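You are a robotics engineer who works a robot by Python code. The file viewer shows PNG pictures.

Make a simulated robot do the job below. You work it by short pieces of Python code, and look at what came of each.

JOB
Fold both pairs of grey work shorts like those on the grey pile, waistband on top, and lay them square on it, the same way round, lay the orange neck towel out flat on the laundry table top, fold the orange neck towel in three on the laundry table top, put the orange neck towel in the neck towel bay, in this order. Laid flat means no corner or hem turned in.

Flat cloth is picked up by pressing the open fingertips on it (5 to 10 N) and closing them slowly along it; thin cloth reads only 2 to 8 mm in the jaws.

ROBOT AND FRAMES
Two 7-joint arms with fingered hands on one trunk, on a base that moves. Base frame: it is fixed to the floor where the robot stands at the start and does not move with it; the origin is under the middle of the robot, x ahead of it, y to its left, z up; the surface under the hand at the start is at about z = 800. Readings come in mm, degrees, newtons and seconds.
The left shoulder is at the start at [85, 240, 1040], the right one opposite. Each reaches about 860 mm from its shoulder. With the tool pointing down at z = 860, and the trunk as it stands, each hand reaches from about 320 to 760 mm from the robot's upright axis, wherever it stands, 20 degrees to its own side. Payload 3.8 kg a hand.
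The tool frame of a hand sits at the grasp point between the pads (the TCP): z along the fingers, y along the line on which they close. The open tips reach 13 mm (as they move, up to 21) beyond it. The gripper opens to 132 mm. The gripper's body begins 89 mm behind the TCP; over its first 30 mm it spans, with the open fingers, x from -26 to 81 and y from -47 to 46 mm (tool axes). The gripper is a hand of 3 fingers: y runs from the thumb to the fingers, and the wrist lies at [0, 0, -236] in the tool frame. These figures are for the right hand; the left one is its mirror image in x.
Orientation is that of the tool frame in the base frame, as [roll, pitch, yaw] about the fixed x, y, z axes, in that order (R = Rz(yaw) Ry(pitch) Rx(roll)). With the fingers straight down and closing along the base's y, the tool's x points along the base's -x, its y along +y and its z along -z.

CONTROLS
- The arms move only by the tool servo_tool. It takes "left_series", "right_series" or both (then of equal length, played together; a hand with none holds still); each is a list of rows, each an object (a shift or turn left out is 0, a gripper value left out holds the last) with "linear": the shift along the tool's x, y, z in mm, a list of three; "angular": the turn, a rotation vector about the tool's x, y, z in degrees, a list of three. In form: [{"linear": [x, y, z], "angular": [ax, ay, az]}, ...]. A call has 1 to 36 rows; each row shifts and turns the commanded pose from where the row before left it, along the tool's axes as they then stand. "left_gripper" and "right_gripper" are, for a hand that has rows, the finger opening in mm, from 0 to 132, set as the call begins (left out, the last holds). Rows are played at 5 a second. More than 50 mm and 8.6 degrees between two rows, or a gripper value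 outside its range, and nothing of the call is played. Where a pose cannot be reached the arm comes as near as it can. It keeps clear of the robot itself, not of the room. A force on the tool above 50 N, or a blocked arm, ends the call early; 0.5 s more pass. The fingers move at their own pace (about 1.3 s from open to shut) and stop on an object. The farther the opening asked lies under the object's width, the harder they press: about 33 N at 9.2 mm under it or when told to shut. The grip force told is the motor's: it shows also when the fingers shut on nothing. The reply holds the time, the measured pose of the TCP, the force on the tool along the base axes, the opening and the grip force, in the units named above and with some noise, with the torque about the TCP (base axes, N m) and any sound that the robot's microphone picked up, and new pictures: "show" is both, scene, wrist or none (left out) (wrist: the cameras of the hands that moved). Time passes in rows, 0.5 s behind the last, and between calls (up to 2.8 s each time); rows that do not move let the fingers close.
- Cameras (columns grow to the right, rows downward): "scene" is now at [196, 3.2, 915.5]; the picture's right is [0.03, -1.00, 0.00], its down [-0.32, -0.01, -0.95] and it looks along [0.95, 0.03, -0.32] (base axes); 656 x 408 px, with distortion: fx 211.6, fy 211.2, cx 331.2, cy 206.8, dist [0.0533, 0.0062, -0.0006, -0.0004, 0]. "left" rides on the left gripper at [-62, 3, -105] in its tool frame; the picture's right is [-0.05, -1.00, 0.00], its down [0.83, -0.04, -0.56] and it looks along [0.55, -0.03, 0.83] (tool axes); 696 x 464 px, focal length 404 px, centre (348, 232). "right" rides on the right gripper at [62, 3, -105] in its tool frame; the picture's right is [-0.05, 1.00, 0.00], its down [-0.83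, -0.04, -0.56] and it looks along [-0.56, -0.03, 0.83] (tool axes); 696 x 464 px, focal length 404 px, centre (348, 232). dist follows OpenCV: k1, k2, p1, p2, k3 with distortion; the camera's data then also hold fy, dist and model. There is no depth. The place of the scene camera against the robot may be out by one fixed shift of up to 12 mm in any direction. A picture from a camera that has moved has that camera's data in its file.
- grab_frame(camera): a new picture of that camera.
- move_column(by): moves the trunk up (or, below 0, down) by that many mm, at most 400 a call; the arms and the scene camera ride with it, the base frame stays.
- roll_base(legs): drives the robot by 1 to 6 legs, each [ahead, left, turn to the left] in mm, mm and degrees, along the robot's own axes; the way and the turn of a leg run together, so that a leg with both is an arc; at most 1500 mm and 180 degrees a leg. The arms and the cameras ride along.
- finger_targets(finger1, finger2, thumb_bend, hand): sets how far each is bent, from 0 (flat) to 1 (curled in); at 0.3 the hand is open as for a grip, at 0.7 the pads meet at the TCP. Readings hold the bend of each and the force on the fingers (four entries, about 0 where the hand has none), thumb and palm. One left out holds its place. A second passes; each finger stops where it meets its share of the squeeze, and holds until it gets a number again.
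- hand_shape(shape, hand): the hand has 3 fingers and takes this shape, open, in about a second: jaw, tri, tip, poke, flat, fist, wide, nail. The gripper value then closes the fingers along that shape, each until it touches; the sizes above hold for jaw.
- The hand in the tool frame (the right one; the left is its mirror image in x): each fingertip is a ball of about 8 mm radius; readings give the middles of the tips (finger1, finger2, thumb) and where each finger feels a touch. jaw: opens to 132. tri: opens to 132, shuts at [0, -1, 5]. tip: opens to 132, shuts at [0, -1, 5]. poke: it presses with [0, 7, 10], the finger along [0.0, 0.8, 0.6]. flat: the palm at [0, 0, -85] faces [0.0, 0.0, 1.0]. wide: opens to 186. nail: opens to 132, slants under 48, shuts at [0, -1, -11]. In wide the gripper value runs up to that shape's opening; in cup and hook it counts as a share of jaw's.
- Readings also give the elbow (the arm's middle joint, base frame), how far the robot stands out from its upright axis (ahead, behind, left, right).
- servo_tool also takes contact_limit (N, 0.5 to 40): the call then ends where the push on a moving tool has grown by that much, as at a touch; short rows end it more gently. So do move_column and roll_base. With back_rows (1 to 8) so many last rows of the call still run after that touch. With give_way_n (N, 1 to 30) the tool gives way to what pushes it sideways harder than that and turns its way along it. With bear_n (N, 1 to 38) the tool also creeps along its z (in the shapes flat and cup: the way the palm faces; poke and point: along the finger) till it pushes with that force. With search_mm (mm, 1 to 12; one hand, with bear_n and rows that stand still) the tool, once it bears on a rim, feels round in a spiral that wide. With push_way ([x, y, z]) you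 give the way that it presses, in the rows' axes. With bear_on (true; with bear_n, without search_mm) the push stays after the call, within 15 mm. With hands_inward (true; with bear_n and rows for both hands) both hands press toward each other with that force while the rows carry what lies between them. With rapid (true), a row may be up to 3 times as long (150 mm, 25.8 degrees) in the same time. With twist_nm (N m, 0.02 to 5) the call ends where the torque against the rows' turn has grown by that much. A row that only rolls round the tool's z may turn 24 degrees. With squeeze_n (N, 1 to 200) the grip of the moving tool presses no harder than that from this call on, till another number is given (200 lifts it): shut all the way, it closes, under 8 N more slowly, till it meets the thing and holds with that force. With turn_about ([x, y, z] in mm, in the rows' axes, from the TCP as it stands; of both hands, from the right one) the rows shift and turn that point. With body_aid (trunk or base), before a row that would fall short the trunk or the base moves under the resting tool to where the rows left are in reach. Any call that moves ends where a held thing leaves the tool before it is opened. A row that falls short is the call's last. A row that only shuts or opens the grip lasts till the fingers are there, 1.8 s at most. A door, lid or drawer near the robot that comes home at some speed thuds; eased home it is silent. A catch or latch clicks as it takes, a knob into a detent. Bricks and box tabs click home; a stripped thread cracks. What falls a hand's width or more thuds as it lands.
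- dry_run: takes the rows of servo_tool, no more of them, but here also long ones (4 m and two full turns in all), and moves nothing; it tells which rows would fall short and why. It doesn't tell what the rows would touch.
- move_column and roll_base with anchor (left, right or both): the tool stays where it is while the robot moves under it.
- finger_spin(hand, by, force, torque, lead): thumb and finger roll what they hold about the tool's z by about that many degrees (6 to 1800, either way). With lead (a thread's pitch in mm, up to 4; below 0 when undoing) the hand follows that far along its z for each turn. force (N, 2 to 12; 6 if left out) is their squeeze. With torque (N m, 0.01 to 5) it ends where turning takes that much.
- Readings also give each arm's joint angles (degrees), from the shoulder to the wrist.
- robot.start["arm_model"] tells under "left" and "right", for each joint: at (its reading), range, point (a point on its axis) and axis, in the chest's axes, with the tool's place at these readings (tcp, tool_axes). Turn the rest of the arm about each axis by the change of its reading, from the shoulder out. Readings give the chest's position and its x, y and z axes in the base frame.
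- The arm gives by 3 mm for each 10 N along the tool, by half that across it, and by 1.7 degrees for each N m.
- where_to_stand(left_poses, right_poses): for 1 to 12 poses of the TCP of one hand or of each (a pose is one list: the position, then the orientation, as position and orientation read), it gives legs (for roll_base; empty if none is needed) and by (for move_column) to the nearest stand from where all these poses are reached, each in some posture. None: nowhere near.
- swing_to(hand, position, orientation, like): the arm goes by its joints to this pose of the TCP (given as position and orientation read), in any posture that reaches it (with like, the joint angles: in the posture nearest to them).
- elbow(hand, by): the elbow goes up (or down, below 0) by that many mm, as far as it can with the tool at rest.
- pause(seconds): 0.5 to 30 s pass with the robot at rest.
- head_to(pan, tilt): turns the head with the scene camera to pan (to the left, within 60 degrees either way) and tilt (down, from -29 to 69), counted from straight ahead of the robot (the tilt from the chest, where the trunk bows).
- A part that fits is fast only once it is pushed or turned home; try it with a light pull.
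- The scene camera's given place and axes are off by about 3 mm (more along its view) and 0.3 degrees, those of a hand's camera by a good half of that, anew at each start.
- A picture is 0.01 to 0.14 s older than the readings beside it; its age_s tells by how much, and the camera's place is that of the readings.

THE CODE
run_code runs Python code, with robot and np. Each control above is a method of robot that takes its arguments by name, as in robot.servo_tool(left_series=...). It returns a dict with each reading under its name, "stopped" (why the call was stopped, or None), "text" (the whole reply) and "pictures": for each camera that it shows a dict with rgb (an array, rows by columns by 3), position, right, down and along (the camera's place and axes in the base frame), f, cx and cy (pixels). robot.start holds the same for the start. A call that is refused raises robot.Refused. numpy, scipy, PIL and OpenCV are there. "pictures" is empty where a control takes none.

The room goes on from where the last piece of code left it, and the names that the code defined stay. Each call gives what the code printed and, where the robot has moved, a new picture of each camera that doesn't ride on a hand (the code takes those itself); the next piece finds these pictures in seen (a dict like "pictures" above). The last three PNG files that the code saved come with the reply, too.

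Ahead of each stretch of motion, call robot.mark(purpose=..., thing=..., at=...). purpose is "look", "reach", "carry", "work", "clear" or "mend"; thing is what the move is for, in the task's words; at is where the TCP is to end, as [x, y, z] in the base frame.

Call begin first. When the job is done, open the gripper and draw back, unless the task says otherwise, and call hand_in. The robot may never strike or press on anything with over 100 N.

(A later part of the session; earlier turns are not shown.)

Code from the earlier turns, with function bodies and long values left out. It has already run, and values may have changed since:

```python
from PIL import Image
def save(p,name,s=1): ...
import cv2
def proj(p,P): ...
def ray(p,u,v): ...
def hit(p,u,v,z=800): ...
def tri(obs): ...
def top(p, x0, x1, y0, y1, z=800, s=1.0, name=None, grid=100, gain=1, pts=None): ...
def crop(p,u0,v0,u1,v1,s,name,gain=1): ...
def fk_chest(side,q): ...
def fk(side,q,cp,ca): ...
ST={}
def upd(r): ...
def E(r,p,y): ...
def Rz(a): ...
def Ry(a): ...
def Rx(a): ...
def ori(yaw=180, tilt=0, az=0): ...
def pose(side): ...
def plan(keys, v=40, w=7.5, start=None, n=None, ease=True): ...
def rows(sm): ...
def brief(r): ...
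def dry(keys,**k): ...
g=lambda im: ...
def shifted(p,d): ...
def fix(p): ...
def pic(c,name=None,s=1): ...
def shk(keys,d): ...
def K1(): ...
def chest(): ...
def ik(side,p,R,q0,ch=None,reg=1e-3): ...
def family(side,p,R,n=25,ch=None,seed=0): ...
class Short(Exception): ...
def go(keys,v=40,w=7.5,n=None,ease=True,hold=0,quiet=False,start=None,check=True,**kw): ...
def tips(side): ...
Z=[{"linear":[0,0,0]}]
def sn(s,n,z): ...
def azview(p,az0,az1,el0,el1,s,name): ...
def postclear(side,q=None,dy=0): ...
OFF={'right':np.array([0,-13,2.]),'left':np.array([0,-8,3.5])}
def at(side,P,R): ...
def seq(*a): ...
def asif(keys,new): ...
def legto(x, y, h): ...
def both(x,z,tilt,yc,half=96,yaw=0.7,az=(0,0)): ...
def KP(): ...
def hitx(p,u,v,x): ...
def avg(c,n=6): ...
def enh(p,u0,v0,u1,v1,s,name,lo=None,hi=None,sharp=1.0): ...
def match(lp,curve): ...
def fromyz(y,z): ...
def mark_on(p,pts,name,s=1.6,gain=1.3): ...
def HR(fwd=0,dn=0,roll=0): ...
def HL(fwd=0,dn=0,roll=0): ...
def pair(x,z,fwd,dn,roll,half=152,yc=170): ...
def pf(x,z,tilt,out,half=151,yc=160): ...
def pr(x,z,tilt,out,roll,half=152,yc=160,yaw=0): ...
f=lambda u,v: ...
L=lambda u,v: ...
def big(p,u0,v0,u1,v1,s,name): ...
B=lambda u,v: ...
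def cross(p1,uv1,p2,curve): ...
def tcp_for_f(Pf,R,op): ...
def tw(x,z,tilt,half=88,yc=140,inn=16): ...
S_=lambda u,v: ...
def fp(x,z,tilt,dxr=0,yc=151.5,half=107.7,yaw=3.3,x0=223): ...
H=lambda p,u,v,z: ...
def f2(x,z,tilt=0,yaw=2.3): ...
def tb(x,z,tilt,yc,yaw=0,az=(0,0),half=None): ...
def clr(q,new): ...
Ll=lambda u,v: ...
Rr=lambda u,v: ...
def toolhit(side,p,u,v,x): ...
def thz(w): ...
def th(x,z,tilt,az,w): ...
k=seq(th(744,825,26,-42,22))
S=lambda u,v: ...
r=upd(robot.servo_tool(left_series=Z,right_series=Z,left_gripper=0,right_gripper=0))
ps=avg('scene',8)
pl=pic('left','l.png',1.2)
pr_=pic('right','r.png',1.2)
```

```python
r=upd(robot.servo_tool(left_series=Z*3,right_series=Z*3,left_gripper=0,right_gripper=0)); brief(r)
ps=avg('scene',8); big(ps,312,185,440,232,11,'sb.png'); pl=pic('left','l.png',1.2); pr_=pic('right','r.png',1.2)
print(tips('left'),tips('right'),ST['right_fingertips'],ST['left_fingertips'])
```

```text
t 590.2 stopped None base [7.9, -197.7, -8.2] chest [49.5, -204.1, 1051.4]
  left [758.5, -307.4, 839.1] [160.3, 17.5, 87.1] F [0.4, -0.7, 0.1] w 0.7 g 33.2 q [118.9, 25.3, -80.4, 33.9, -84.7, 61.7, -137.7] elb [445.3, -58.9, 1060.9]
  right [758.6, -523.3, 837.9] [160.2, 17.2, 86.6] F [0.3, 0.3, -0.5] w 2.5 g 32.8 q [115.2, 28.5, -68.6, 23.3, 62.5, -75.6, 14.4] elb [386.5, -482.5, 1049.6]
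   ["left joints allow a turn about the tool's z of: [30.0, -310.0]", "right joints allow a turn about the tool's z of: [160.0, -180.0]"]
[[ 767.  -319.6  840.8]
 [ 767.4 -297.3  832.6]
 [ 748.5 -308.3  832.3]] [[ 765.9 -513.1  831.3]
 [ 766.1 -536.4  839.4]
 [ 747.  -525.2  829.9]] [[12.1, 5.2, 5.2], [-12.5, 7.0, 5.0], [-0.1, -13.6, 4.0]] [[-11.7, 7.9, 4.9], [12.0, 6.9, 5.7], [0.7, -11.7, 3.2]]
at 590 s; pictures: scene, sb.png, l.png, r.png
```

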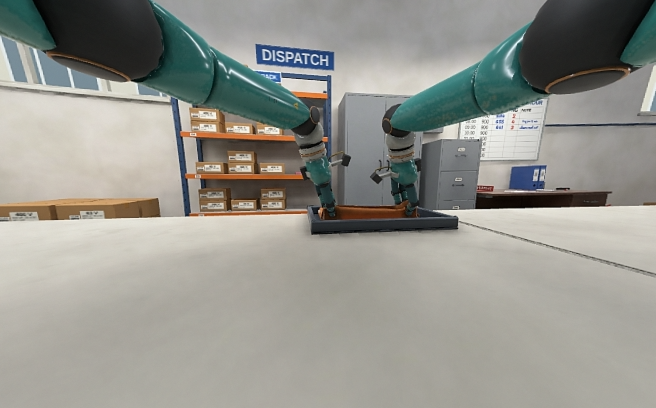

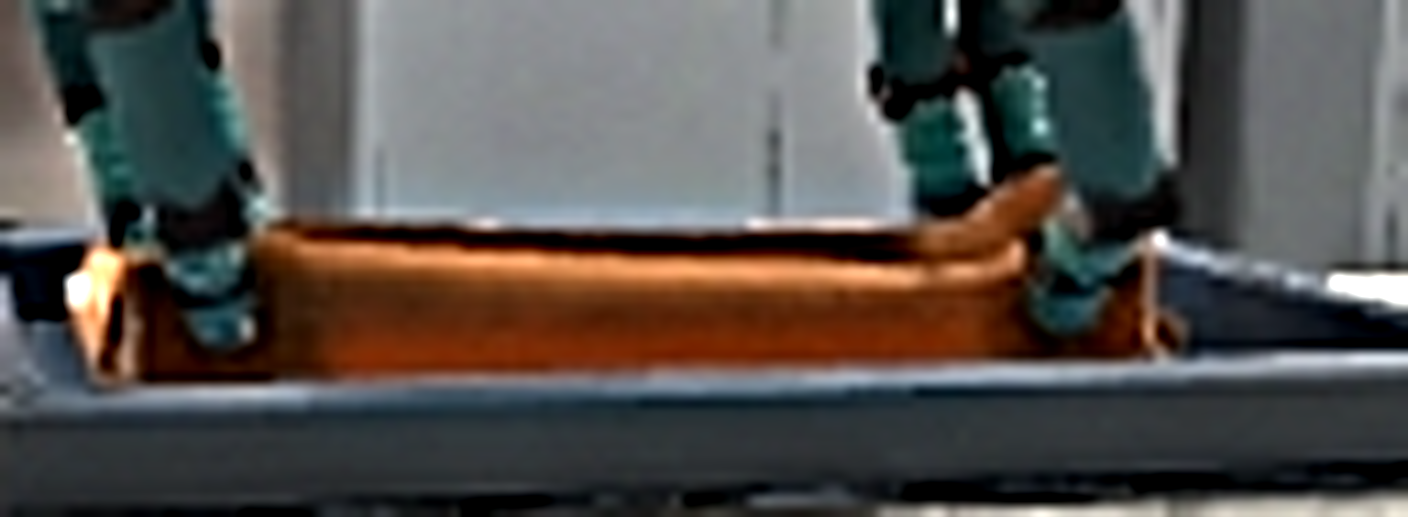

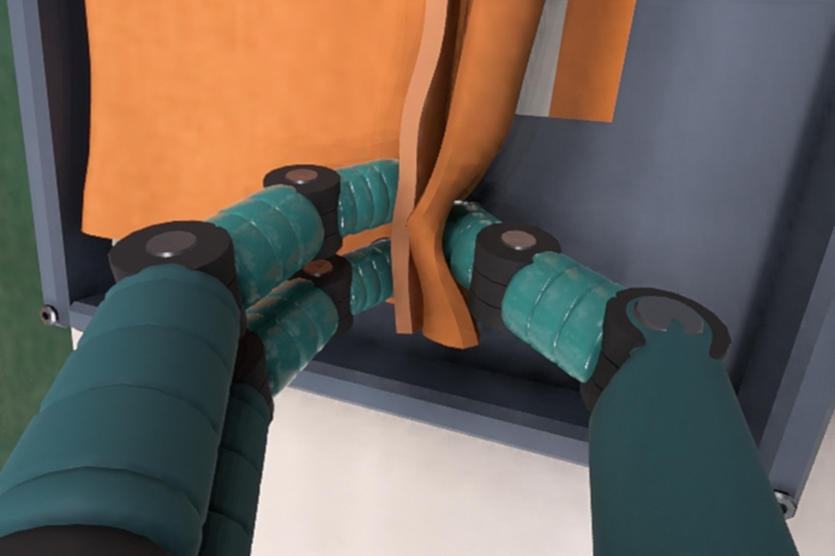

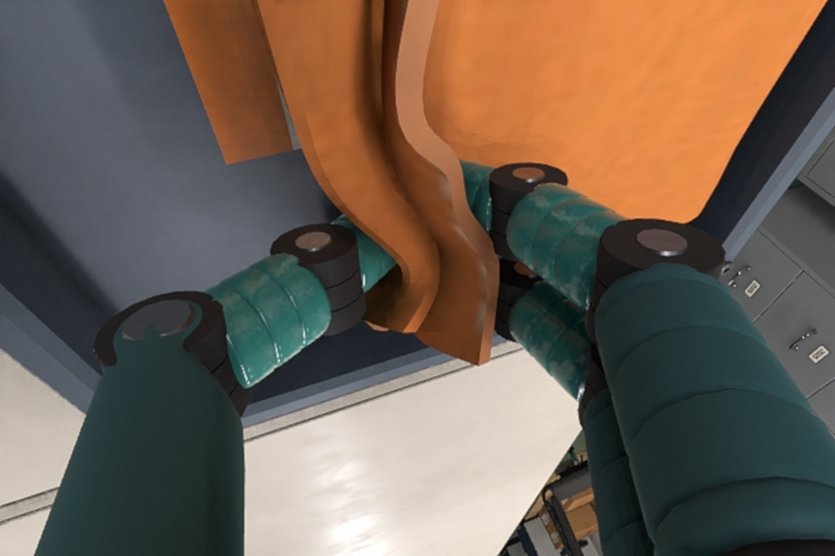

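```python
for s in ('left','right'):
    f=np.array(ST[s+'_fingertips']); OFF[s]=((f[0]+f[1])/2+f[2])/2
PC={s:pose(s)[0]+pose(s)[1].apply(OFF[s]) for s in OFF}; print(PC)
yc=(PC['left'][1]+PC['right'][1])/2; hf=(PC['left'][1]-PC['right'][1])/2+1; print(yc,hf)
for t,a in ((19,-50),(17,-50),(15,-50),(17,-60)):
    k=seq(tb(750,846,24,yc,az=(-45,-45)),tb(724,847,t,yc,az=(a,a))); print(t,a); dry(k,v=10,w=3)
```

```text
{'right': array([ 756.51059931, -524.96386228,  832.6413436 ]), 'left': array([ 757.85785801, -308.38458034,  834.46492932])}
-416.67422130776185 109.28964096935957
19 -50
6 rows; every row is in reach
left fingertips at the last pose, as now bent (base frame): [[735.0, -319.0, 851.0], [735.0, -296.0, 844.0], [716.0, -307.0, 845.0]]
right fingertips at the last pose, as now bent (base frame): [[734.0, -513.0, 845.0], [735.0, -536.0, 851.0], [716.0, -525.0, 845.0]]
17 -50
6 rows; every row is in reach
left fingertips at the last pose, as now bent (base frame): [[735.0, -319.0, 850.0], [735.0, -296.0, 844.0], [716.0, -308.0, 845.0]]
right fingertips at the last pose, as now bent (base frame): [[734.0, -513.0, 845.0], [735.0, -537.0, 851.0], [716.0, -525.0, 845.0]]
15 -50
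7 rows; every row is in reach
left fingertips at the last pose, as now bent (base frame): [[735.0, -319.0, 850.0], [735.0, -296.0, 844.0], [716.0, -307.0, 845.0]]
right fingertips at the last pose, as now bent (base frame): [[734.0, -513.0, 845.0], [735.0, -537.0, 850.0], [716.0, -525.0, 845.0]]
17 -60
6 rows; right hand would fall short: row 4 (row 4: the arm is stretched; short by 4.0 mm and 2.0 degrees; the last pose is in reach with the trunk moved by -100.0 mm; with body_aid the robot looks for a place from which the rows are in reach)
left fingertips at the last pose, as now bent (base frame): [[735.0, -319.0, 850.0], [735.0, -296.0, 843.0], [716.0, -307.0, 845.0]]
right fingertips at the last pose, as now bent (base frame): [[734.0, -513.0, 844.0], [735.0, -536.0, 851.0], [716.0, -525.0, 846.0]]
at 590 s; pictures: scene
```

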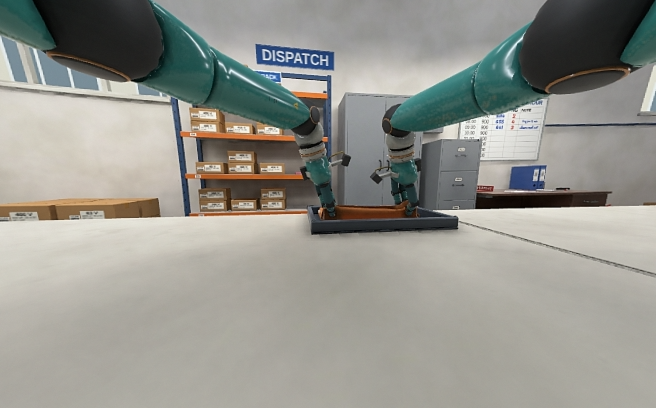

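```python
yc=-418
k=seq(tb(750,847,24,yc,az=(-45,-45)),tb(722,849,15,yc,az=(-50,-50)))
r=go(k,v=10,w=3)
ps=avg('scene',8); big(ps,312,185,440,232,11,'sb.png'); pl=pic('left','l.png',1.2); pr_=pic('right','r.png',1.2)
print(tips('left'),tips('right'),postclear('right'))
```

```text
t 592.1 stopped None base [7.9, -197.7, -8.2] chest [49.6, -203.9, 1051.2]
  left [725.5, -308.9, 853.2] [170.0, 11.2, 89.0] F [-0.3, -1.8, -1.3] w 0.8 g 33.3 q [123.8, 12.8, -78.9, 10.3, -81.1, 77.2, -148.3] elb [417.5, -130.6, 1068.2]
  right [727.6, -525.9, 851.5] [169.2, 12.4, 89.0] F [0.9, 0.3, -0.2] w 2.5 g 32.9 q [118.2, 28.2, -67.7, 16.6, 70.0, -83.7, 5.9] elb [383.9, -474.6, 1066.1]
   ["left joints allow a turn about the tool's z of: [20.0, -320.0]", "right joints allow a turn about the tool's z of: [170.0, -180.0]"]
[[ 732.8 -320.9  852.6]
 [ 733.6 -298.8  846.3]
 [ 714.5 -309.   848. ]] [[ 733.9 -515.1  844.9]
 [ 734.7 -538.3  850. ]
 [ 715.  -527.2  845.2]] 136.817186870571
at 592 s; pictures: scene, sb.png, l.png, r.png
```

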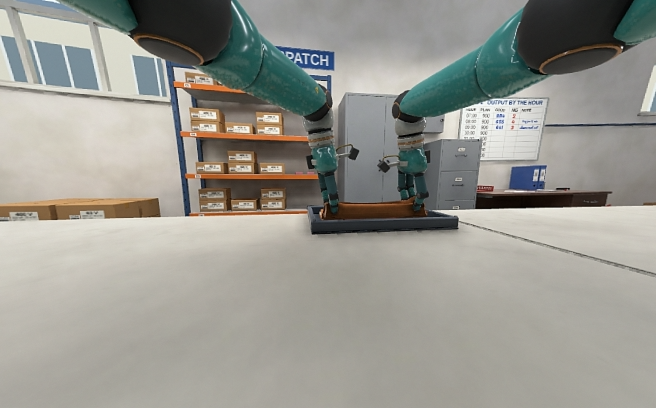

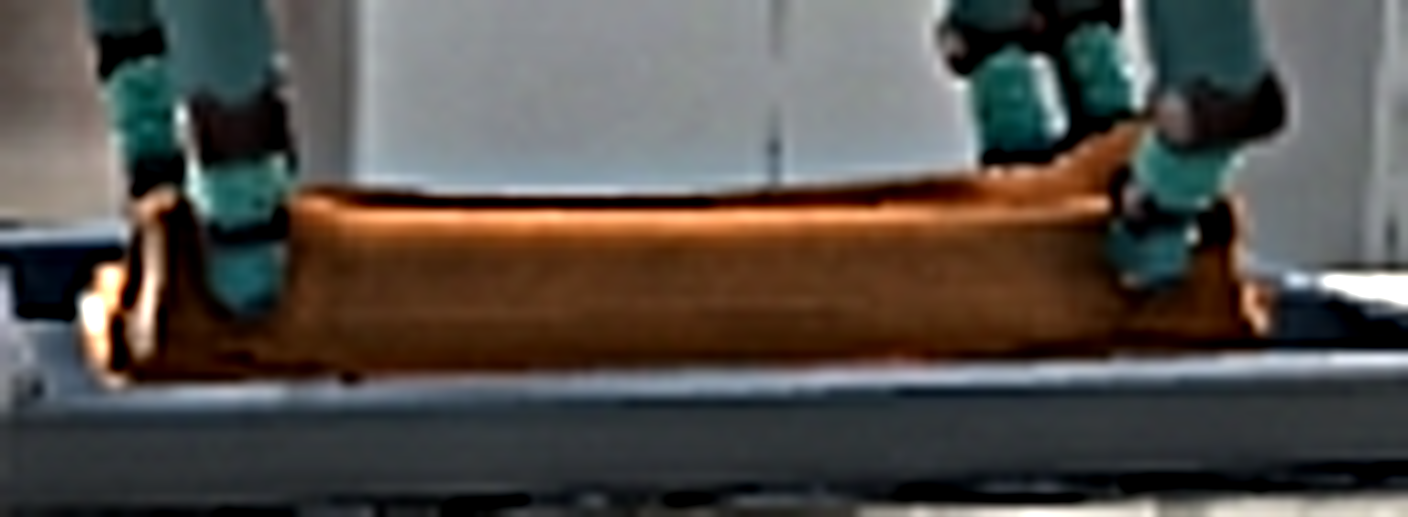

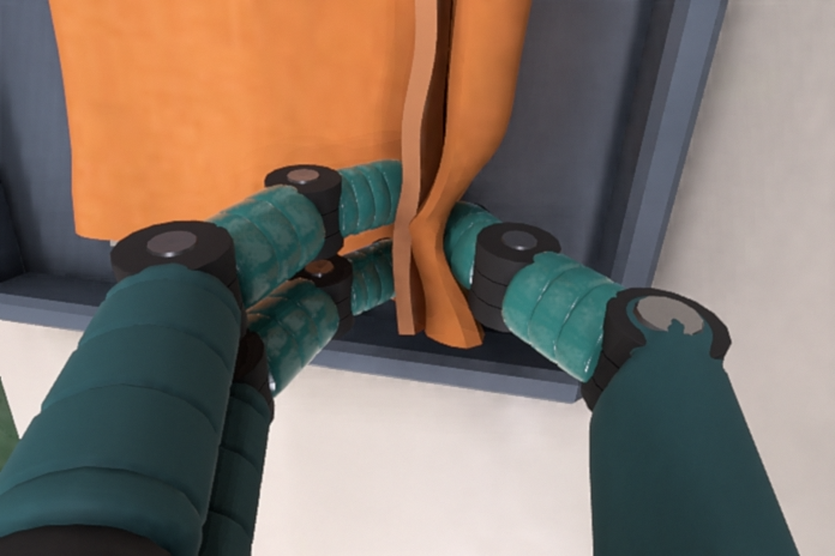

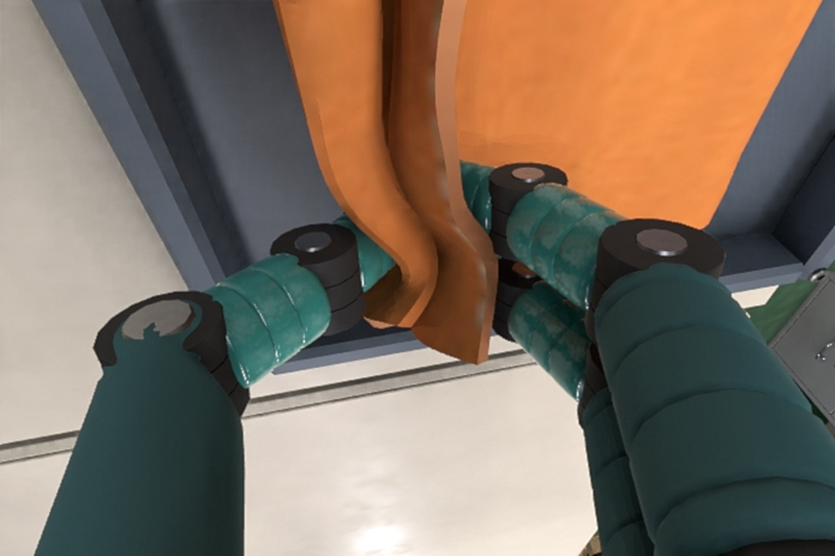

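```python
for t1,t2,t3 in ((17,19,22),(18,20,23),(19,21,24)):
    k=seq(tb(722,831,t1,yc,az=(-47,-47)),tb(731,824.5,t2,yc,az=(-45,-45)),tb(745,822,t3,yc,az=(-43,-43)))
    d=dry(k,v=6,w=3)
    if 'every row' in d['text']: break
r=go(k,v=6,w=3,contact_limit=7)
ps=avg('scene',8); big(ps,312,185,440,232,11,'sb.png'); pl=pic('left','l.png',1.2); pr_=pic('right','r.png',1.2)
print(tips('left'),tips('right'),postclear('right'))
```

```text
9 rows; every row is in reach
left fingertips at the last pose, as now bent (base frame): [[753.0, -319.0, 827.0], [753.0, -296.0, 819.0], [735.0, -308.0, 819.0]]
right fingertips at the last pose, as now bent (base frame): [[754.0, -515.0, 822.0], [754.0, -538.0, 828.0], [736.0, -527.0, 821.0]]
t 594.6 stopped None base [7.9, -197.7, -8.2] chest [48.7, -205.0, 1050.7]
  left [745.3, -308.4, 828.6] [163.7, 14.8, 87.8] F [-1.5, -1.9, 4.7] w 1.1 g 33.4 q [119.1, 22.9, -80.5, 31.2, -84.4, 65.8, -138.4] elb [441.8, -70.2, 1058.1]
  right [746.9, -524.6, 832.0] [163.5, 14.7, 87.6] F [-1.7, 1.6, 3.9] w 2.8 g 32.9 q [115.1, 28.8, -68.4, 21.2, 66.4, -77.2, 11.1] elb [382.6, -484.6, 1051.6]
   ["left joints allow a turn about the tool's z of: [30.0, -310.0]", "right joints allow a turn about the tool's z of: [170.0, -180.0]"]
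[[ 752.6 -320.3  829.5]
 [ 754.1 -298.7  821.9]
 [ 734.9 -308.9  822.3]] [[ 753.8 -514.1  825.5]
 [ 754.4 -537.8  832.7]
 [ 734.9 -526.1  824.6]] 132.99511604389298
at 595 s; pictures: scene, sb.png, l.png, r.png
```

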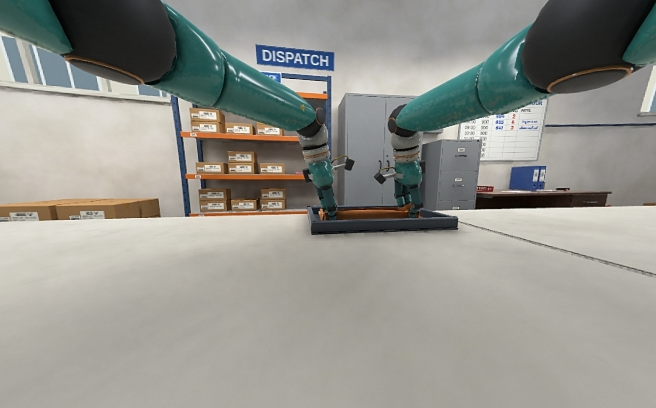

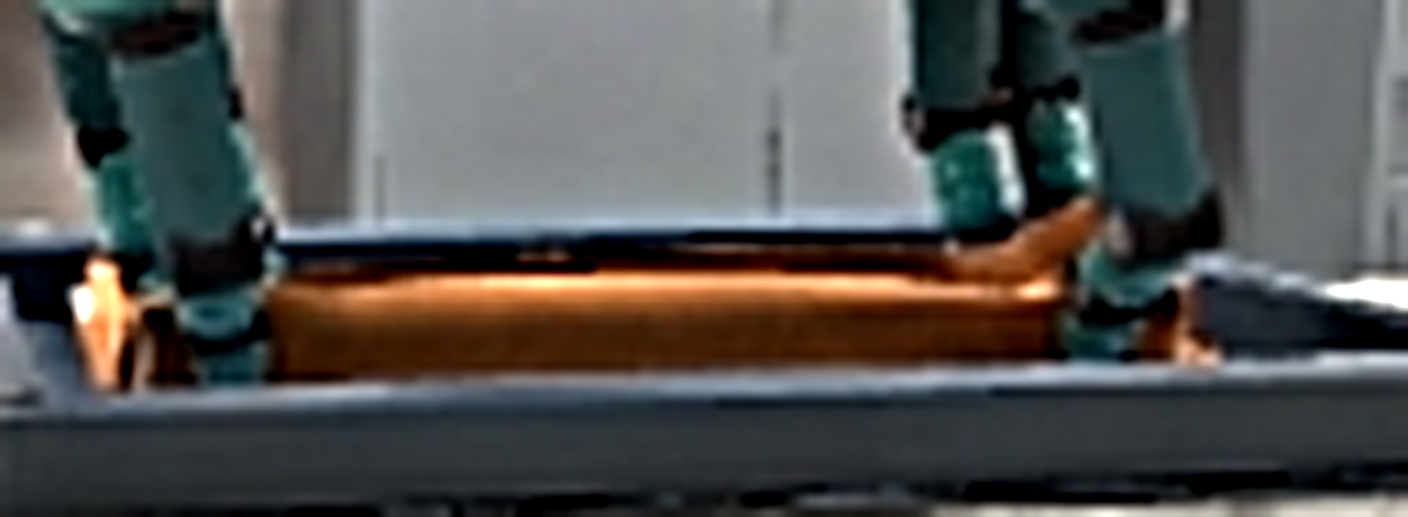

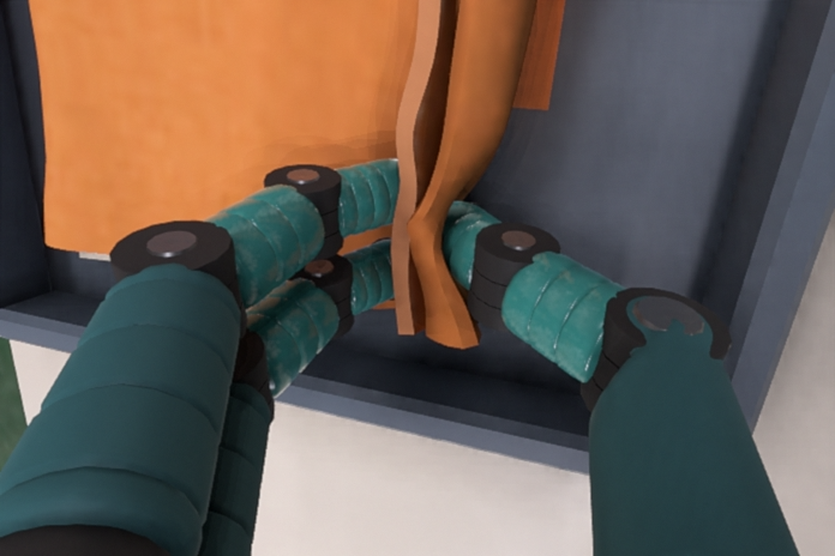

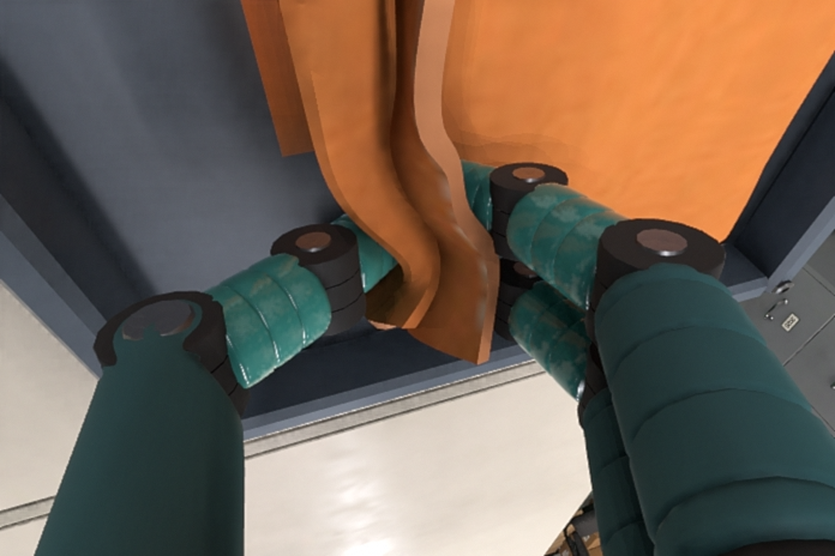

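```python
b=avg('left',6); c=avg('right',6)
def gam(p,u0,v0,u1,v1,s,name,g=0.6):
    a=p['rgb'][v0:v1,u0:u1].astype(np.float32);a=cv2.resize(a,None,fx=s,fy=s,interpolation=cv2.INTER_CUBIC)
    a=255*(np.clip(a,0,255)/255)**g; a=a+1.2*(a-cv2.GaussianBlur(a,(0,0),s*4));Image.fromarray(np.clip(a,0,255).astype(np.uint8)).save(name)
gam(b,300,0,490,310,3.3,'lb.png',0.8); gam(c,190,0,430,320,3.3,'rb.png',0.8)
for z in (808,820): print(z,[H(pl,u,v,z) for u,v in ((535,2),(520,70),(505,135),(478,185))],[H(pr_,u,v,z) for u,v in ((279,2),(295,80),(313,155),(340,215))])
print('far',[H(pl,u,v,817) for u,v in ((29,2),(43,120),(45,245))],[H(pr_,u,v,817) for u,v in ((833,45),(775,140),(725,238))])
```

```text
808 [[725.0, -369.0], [726.0, -354.0], [728.0, -338.0], [733.0, -324.0]] [[727.0, -473.0], [727.0, -489.0], [728.0, -508.0], [732.0, -529.0]]
820 [[724.0, -366.0], [725.0, -352.0], [727.0, -338.0], [732.0, -326.0]] [[727.0, -470.0], [727.0, -483.0], [727.0, -500.0], [731.0, -519.0]]
far [[870.0, -363.0], [872.0, -329.0], [880.0, -287.0]] [[870.0, -498.0], [870.0, -527.0], [875.0, -571.0]]
at 595 s; pictures: lb.png, rb.png
```

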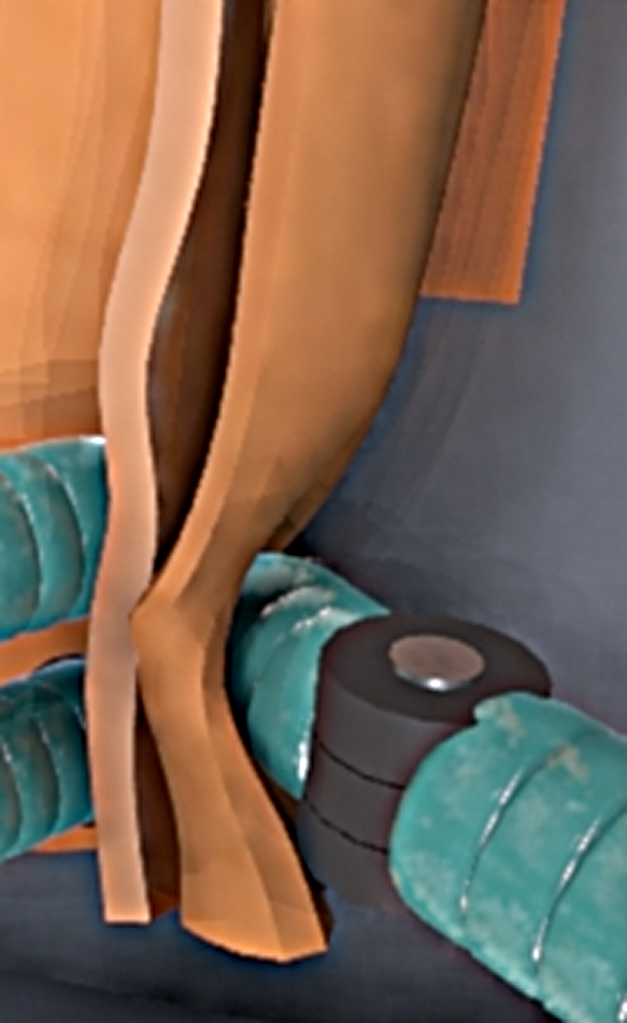

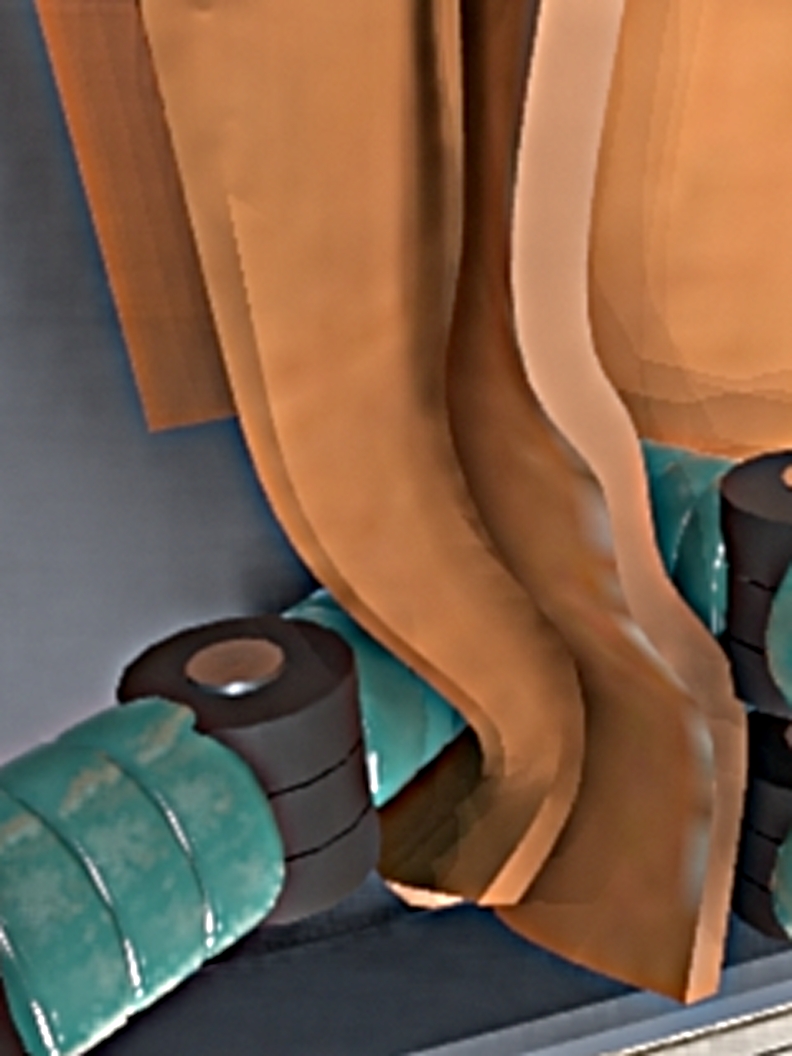

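```python
YT={'left':-308.5,'right':-526.5}
def thz(w): return np.array([0,-(9+w/2),5.0])
k=seq(th(738,830,27,-40,46),th(752,834,31,-36,46),th(764,830,34,-33,46)); print([k[s][-1][0].round() for s in k])
dry(k,v=9,w=3)
robot.mark(purpose='work',thing='orange neck towel',at=[790,-418,850])
r=go(k,v=9,w=3,left_gripper=46,right_gripper=46,contact_limit=12)
ps=avg('scene',8); big(ps,312,185,440,232,11,'sb.png'); pl=pic('left','l.png',1.2); pr_=pic('right','r.png',1.2)
print(tips('left'),tips('right'),ST['right_fingertips'],postclear('right'))
```

```text
[array([ 790., -304.,  849.]), array([ 790., -522.,  849.])]
8 rows; every row is in reach
left fingertips at the last pose, as now bent (base frame): [[797.0, -315.0, 850.0], [799.0, -293.0, 841.0], [781.0, -305.0, 838.0]]
right fingertips at the last pose, as now bent (base frame): [[797.0, -513.0, 840.0], [797.0, -535.0, 848.0], [780.0, -525.0, 836.0]]
t 597.3 stopped None base [7.9, -197.7, -8.2] chest [50.8, -204.4, 1050.7]
  left [789.4, -301.5, 846.8] [150.8, 17.8, 85.4] F [0.8, 0.0, 0.5] w 47.0 g 0.0 q [118.4, 27.9, -82.6, 39.0, -91.2, 53.1, -132.5] elb [447.6, -44.5, 1058.9]
  right [790.2, -522.0, 846.1] [150.6, 17.7, 85.4] F [-0.1, 0.1, -0.7] w 47.6 g 0.0 q [114.1, 30.5, -70.4, 27.8, 59.7, -67.3, 18.8] elb [383.3, -494.5, 1044.8]
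   ["left joints allow a turn about the tool's z of: [40.0, -300.0]", "right joints allow a turn about the tool's z of: [150.0, -190.0]"]
[[ 818.1 -311.9  860.8]
 [ 819.1 -289.   853.5]
 [ 763.7 -305.6  828.2]] [[ 821.3 -509.5  852.6]
 [ 820.  -532.3  860.3]
 [ 764.3 -525.6  826.7]] [[12.3, 31.4, 5.3], [-11.8, 32.1, 5.3], [0.5, -32.2, 5.1]] 130.56615145155587
at 597 s; pictures: scene, sb.png, l.png, r.png
```

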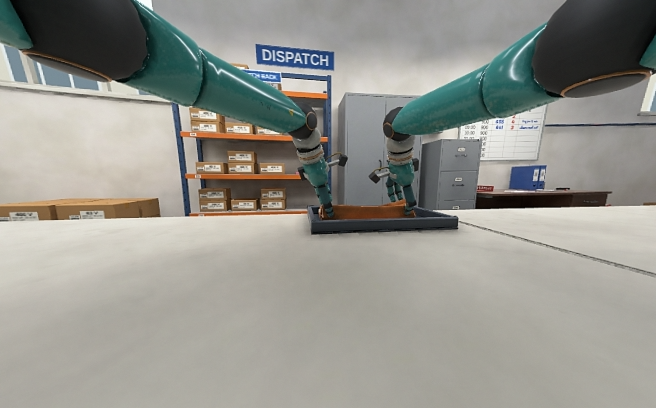

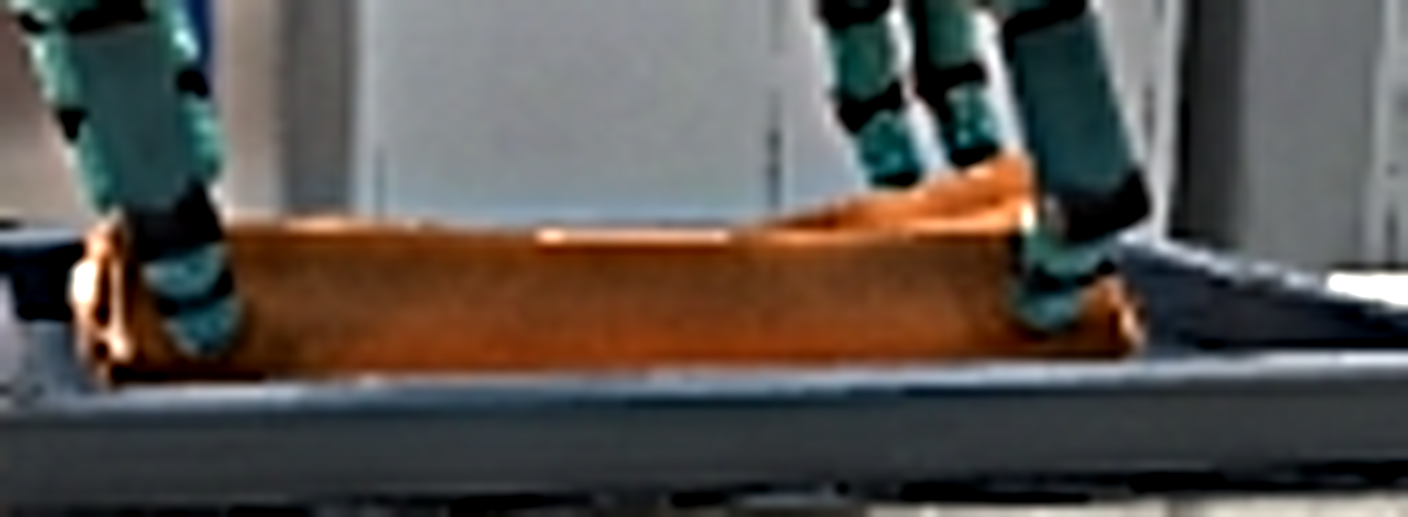

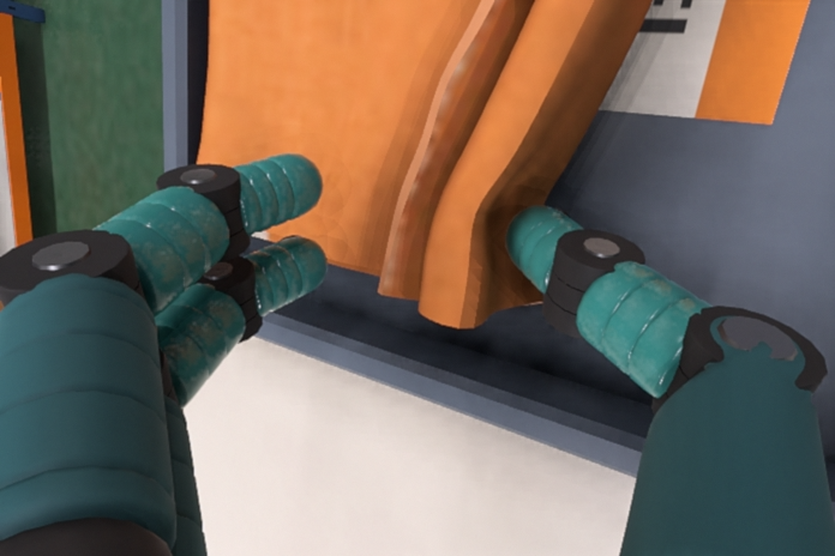

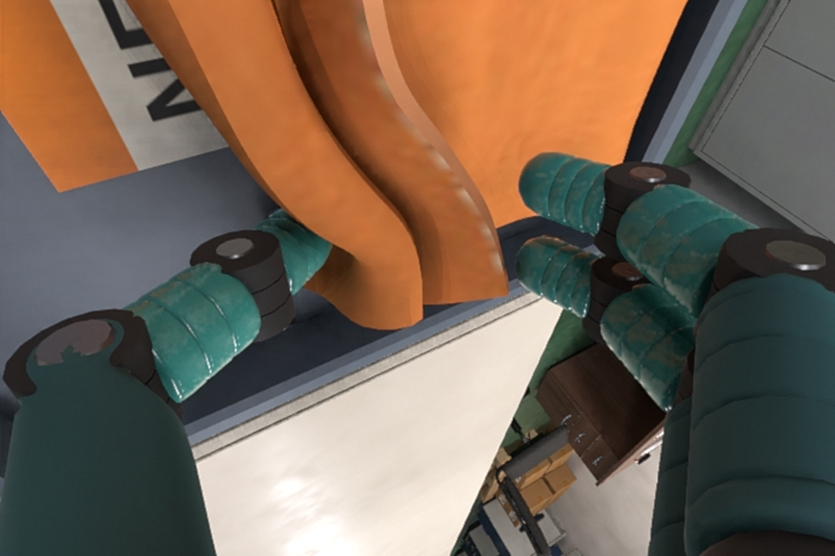

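```python
b=avg('left',6); c=avg('right',6)
gam(b,300,0,560,310,3.3,'lb.png',0.75); gam(c,100,0,440,300,3.3,'rb.png',0.75)
for z in (808,820): print(z,[H(pl,u,v,z) for u,v in ((650,2),(603,100),(555,190),(545,300))],[H(pr_,u,v,z) for u,v in ((125,2),(200,110),(270,200),(305,287))])
print('far',[H(pl,u,v,817) for u,v in ((208,2),(205,100),(198,160))],[H(pr_,u,v,817) for u,v in ((685,2),(650,80),(625,160))])
print('left crest end',tri([S(108,215),(pl,455/1.2,328/1.2)]))
print('left tip end',tri([S(125,358),(pl,545/1.2,302/1.2)]))
print('right tip end',tri([S(1135,345),(pr_,305/1.2,287/1.2)]))
for u,v,x in ((270,222,778),(480,228,765),(700,232,760),(920,228,768),(1020,205,780)): print(hitx(*S(u,v),x).round())
for z in (850,): print(z,[H(pl,u,v,z) for u,v in ((570,2),(500,130),(455,240),(450,320))],[H(pr_,u,v,z) for u,v in ((240,2),(300,130),(385,240),(395,325))])
```

```text
808 [[751.0, -370.0], [757.0, -346.0], [765.0, -321.0], [761.0, -288.0]] [[747.0, -474.0], [753.0, -498.0], [763.0, -529.0], [767.0, -571.0]]
820 [[750.0, -367.0], [756.0, -345.0], [763.0, -322.0], [759.0, -292.0]] [[747.0, -469.0], [753.0, -491.0], [761.0, -518.0], [765.0, -556.0]]
far [[897.0, -368.0], [898.0, -334.0], [901.0, -312.0]] [[900.0, -496.0], [899.0, -521.0], [905.0, -558.0]]
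left crest end (array([ 774.18449959, -285.11796244,  851.6023194 ]), [array([1. , 0.5]), array([-4.6,  9.9])])
left tip end (array([ 760.2394013 , -287.56974715,  818.27747788]), [array([1. , 0.3]), array([-3.4,  7.6])])
right tip end (array([ 765.4048376 , -554.43755036,  816.99874587]), [array([ 0.9, -0.9]), array([-1.5, -9.1])])
[ 778. -324.  850.]
[ 765. -375.  849.]
[ 760. -431.  848.]
[ 768. -493.  846.]
[ 780. -526.  850.]
850 [[761.0, -358.0], [771.0, -334.0], [777.0, -309.0], [775.0, -289.0]] [[760.0, -461.0], [764.0, -481.0], [779.0, -513.0], [781.0, -549.0]]
at 597 s; pictures: lb.png, rb.png
```

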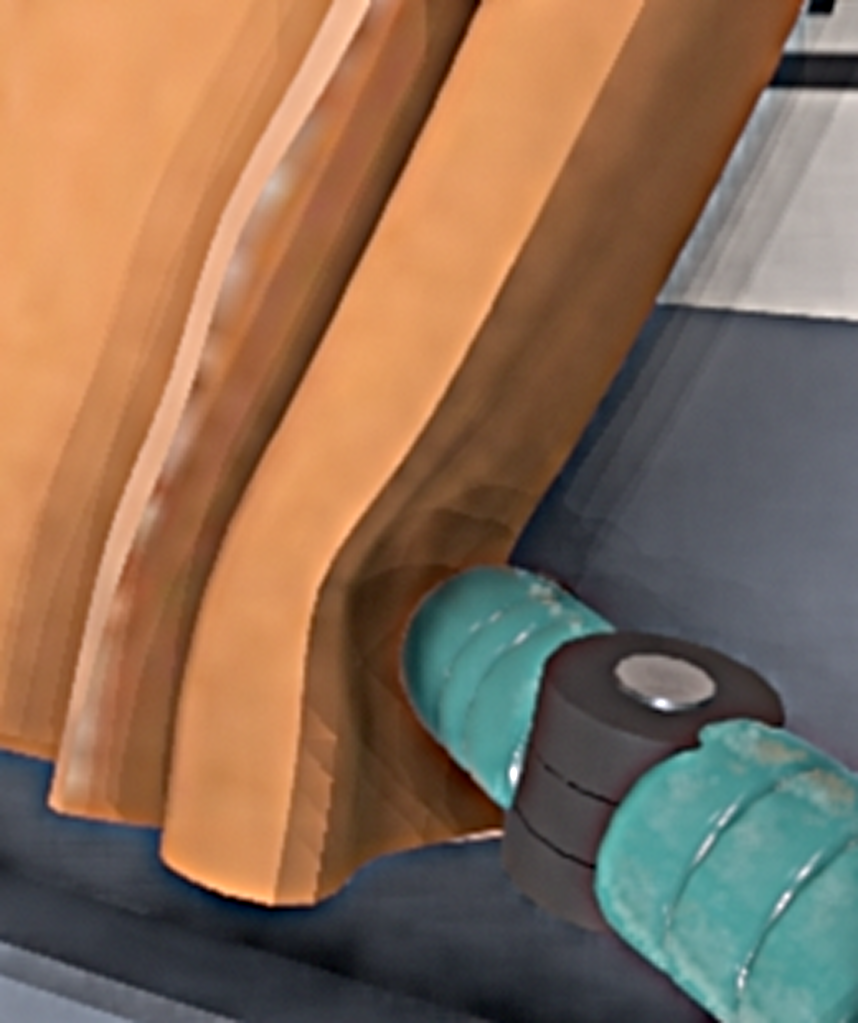

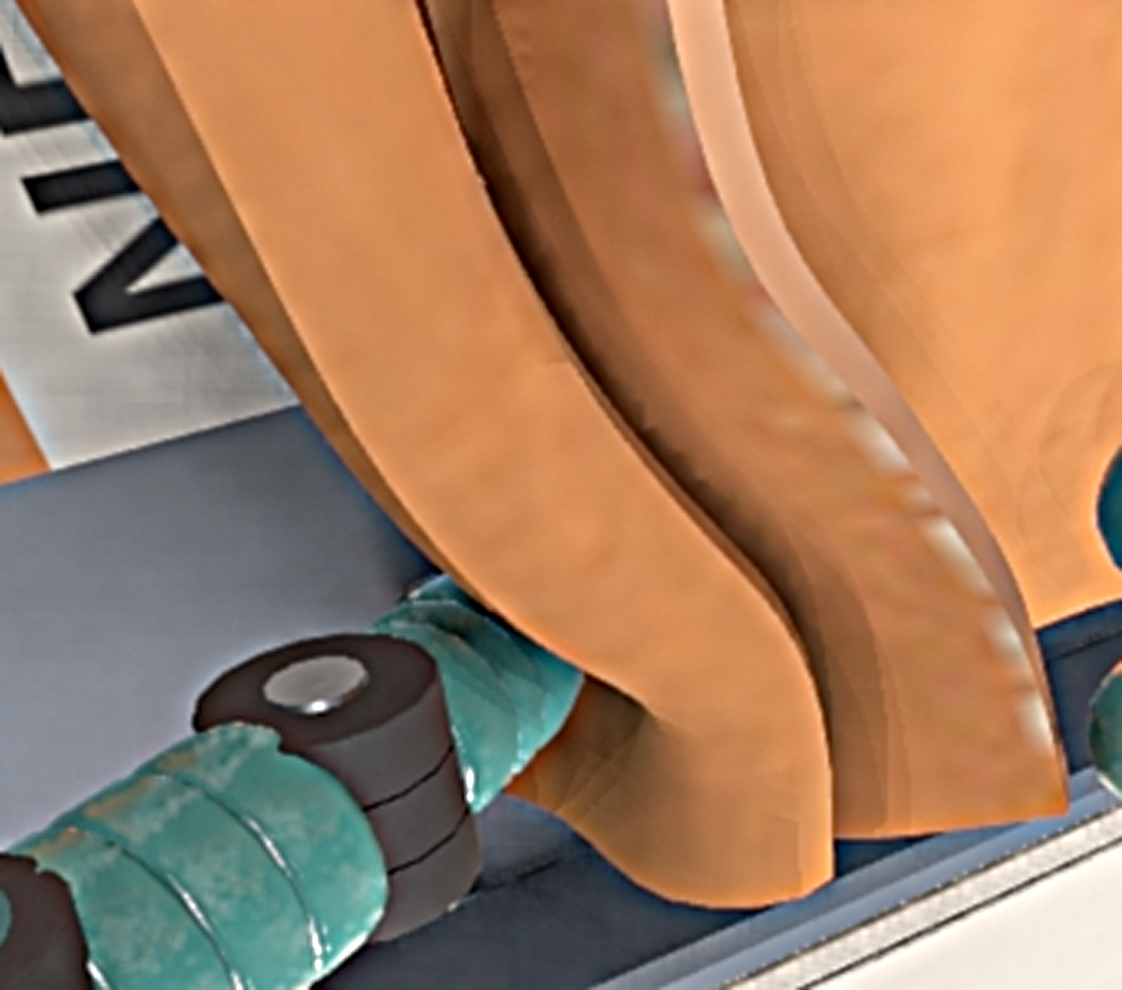

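```python
YT={'left':-307,'right':-525.5}
for t in (39,41,43):
    k=seq(th(764,843,35,-33,46),th(779,841,t-2,-30,46),th(788,829,t,-28,46))
    d=dry(k,v=9,w=3)
    if 'every row' in d['text']: break
robot.mark(purpose='work',thing='orange neck towel',at=k['left'][-1][0].round().tolist())
r=go(k,v=9,w=3,contact_limit=8)
ps=avg('scene',8); big(ps,312,185,440,232,11,'sb.png'); pl=pic('left','l.png',1.2); pr_=pic('right','r.png',1.2)
print(tips('left'),tips('right'),postclear('right'))
```

```text
7 rows; every row is in reach
left fingertips at the last pose, as now bent (base frame): [[839.0, -314.0, 868.0], [841.0, -291.0, 861.0], [788.0, -308.0, 830.0]]
right fingertips at the last pose, as now bent (base frame): [[841.0, -509.0, 860.0], [839.0, -532.0, 867.0], [787.0, -526.0, 829.0]]
t 599.7 stopped None base [7.9, -197.7, -8.2] chest [50.4, -204.5, 1050.8]
  left [811.1, -304.1, 851.6] [144.1, 17.4, 84.2] F [-0.2, -0.5, 2.5] w 46.5 g 0.0 q [118.3, 26.9, -84.5, 37.8, -95.7, 47.4, -130.0] elb [445.2, -47.8, 1058.8]
  right [810.4, -522.3, 851.1] [144.5, 17.4, 84.4] F [-0.4, 1.4, 1.7] w 46.8 g 0.1 q [113.5, 30.1, -70.2, 27.5, 56.7, -61.2, 21.2] elb [380.3, -494.3, 1041.4]
   ["left joints allow a turn about the tool's z of: [40.0, -300.0]", "right joints allow a turn about the tool's z of: [150.0, -190.0]"]
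[[ 838.2 -314.   868.7]
 [ 839.7 -291.1  861.5]
 [ 787.5 -308.3  831.3]] [[ 840.5 -509.3  860.7]
 [ 838.8 -532.1  868.3]
 [ 787.5 -526.1  831.2]] 130.7285387762665
at 600 s; pictures: scene, sb.png, l.png, r.png
```

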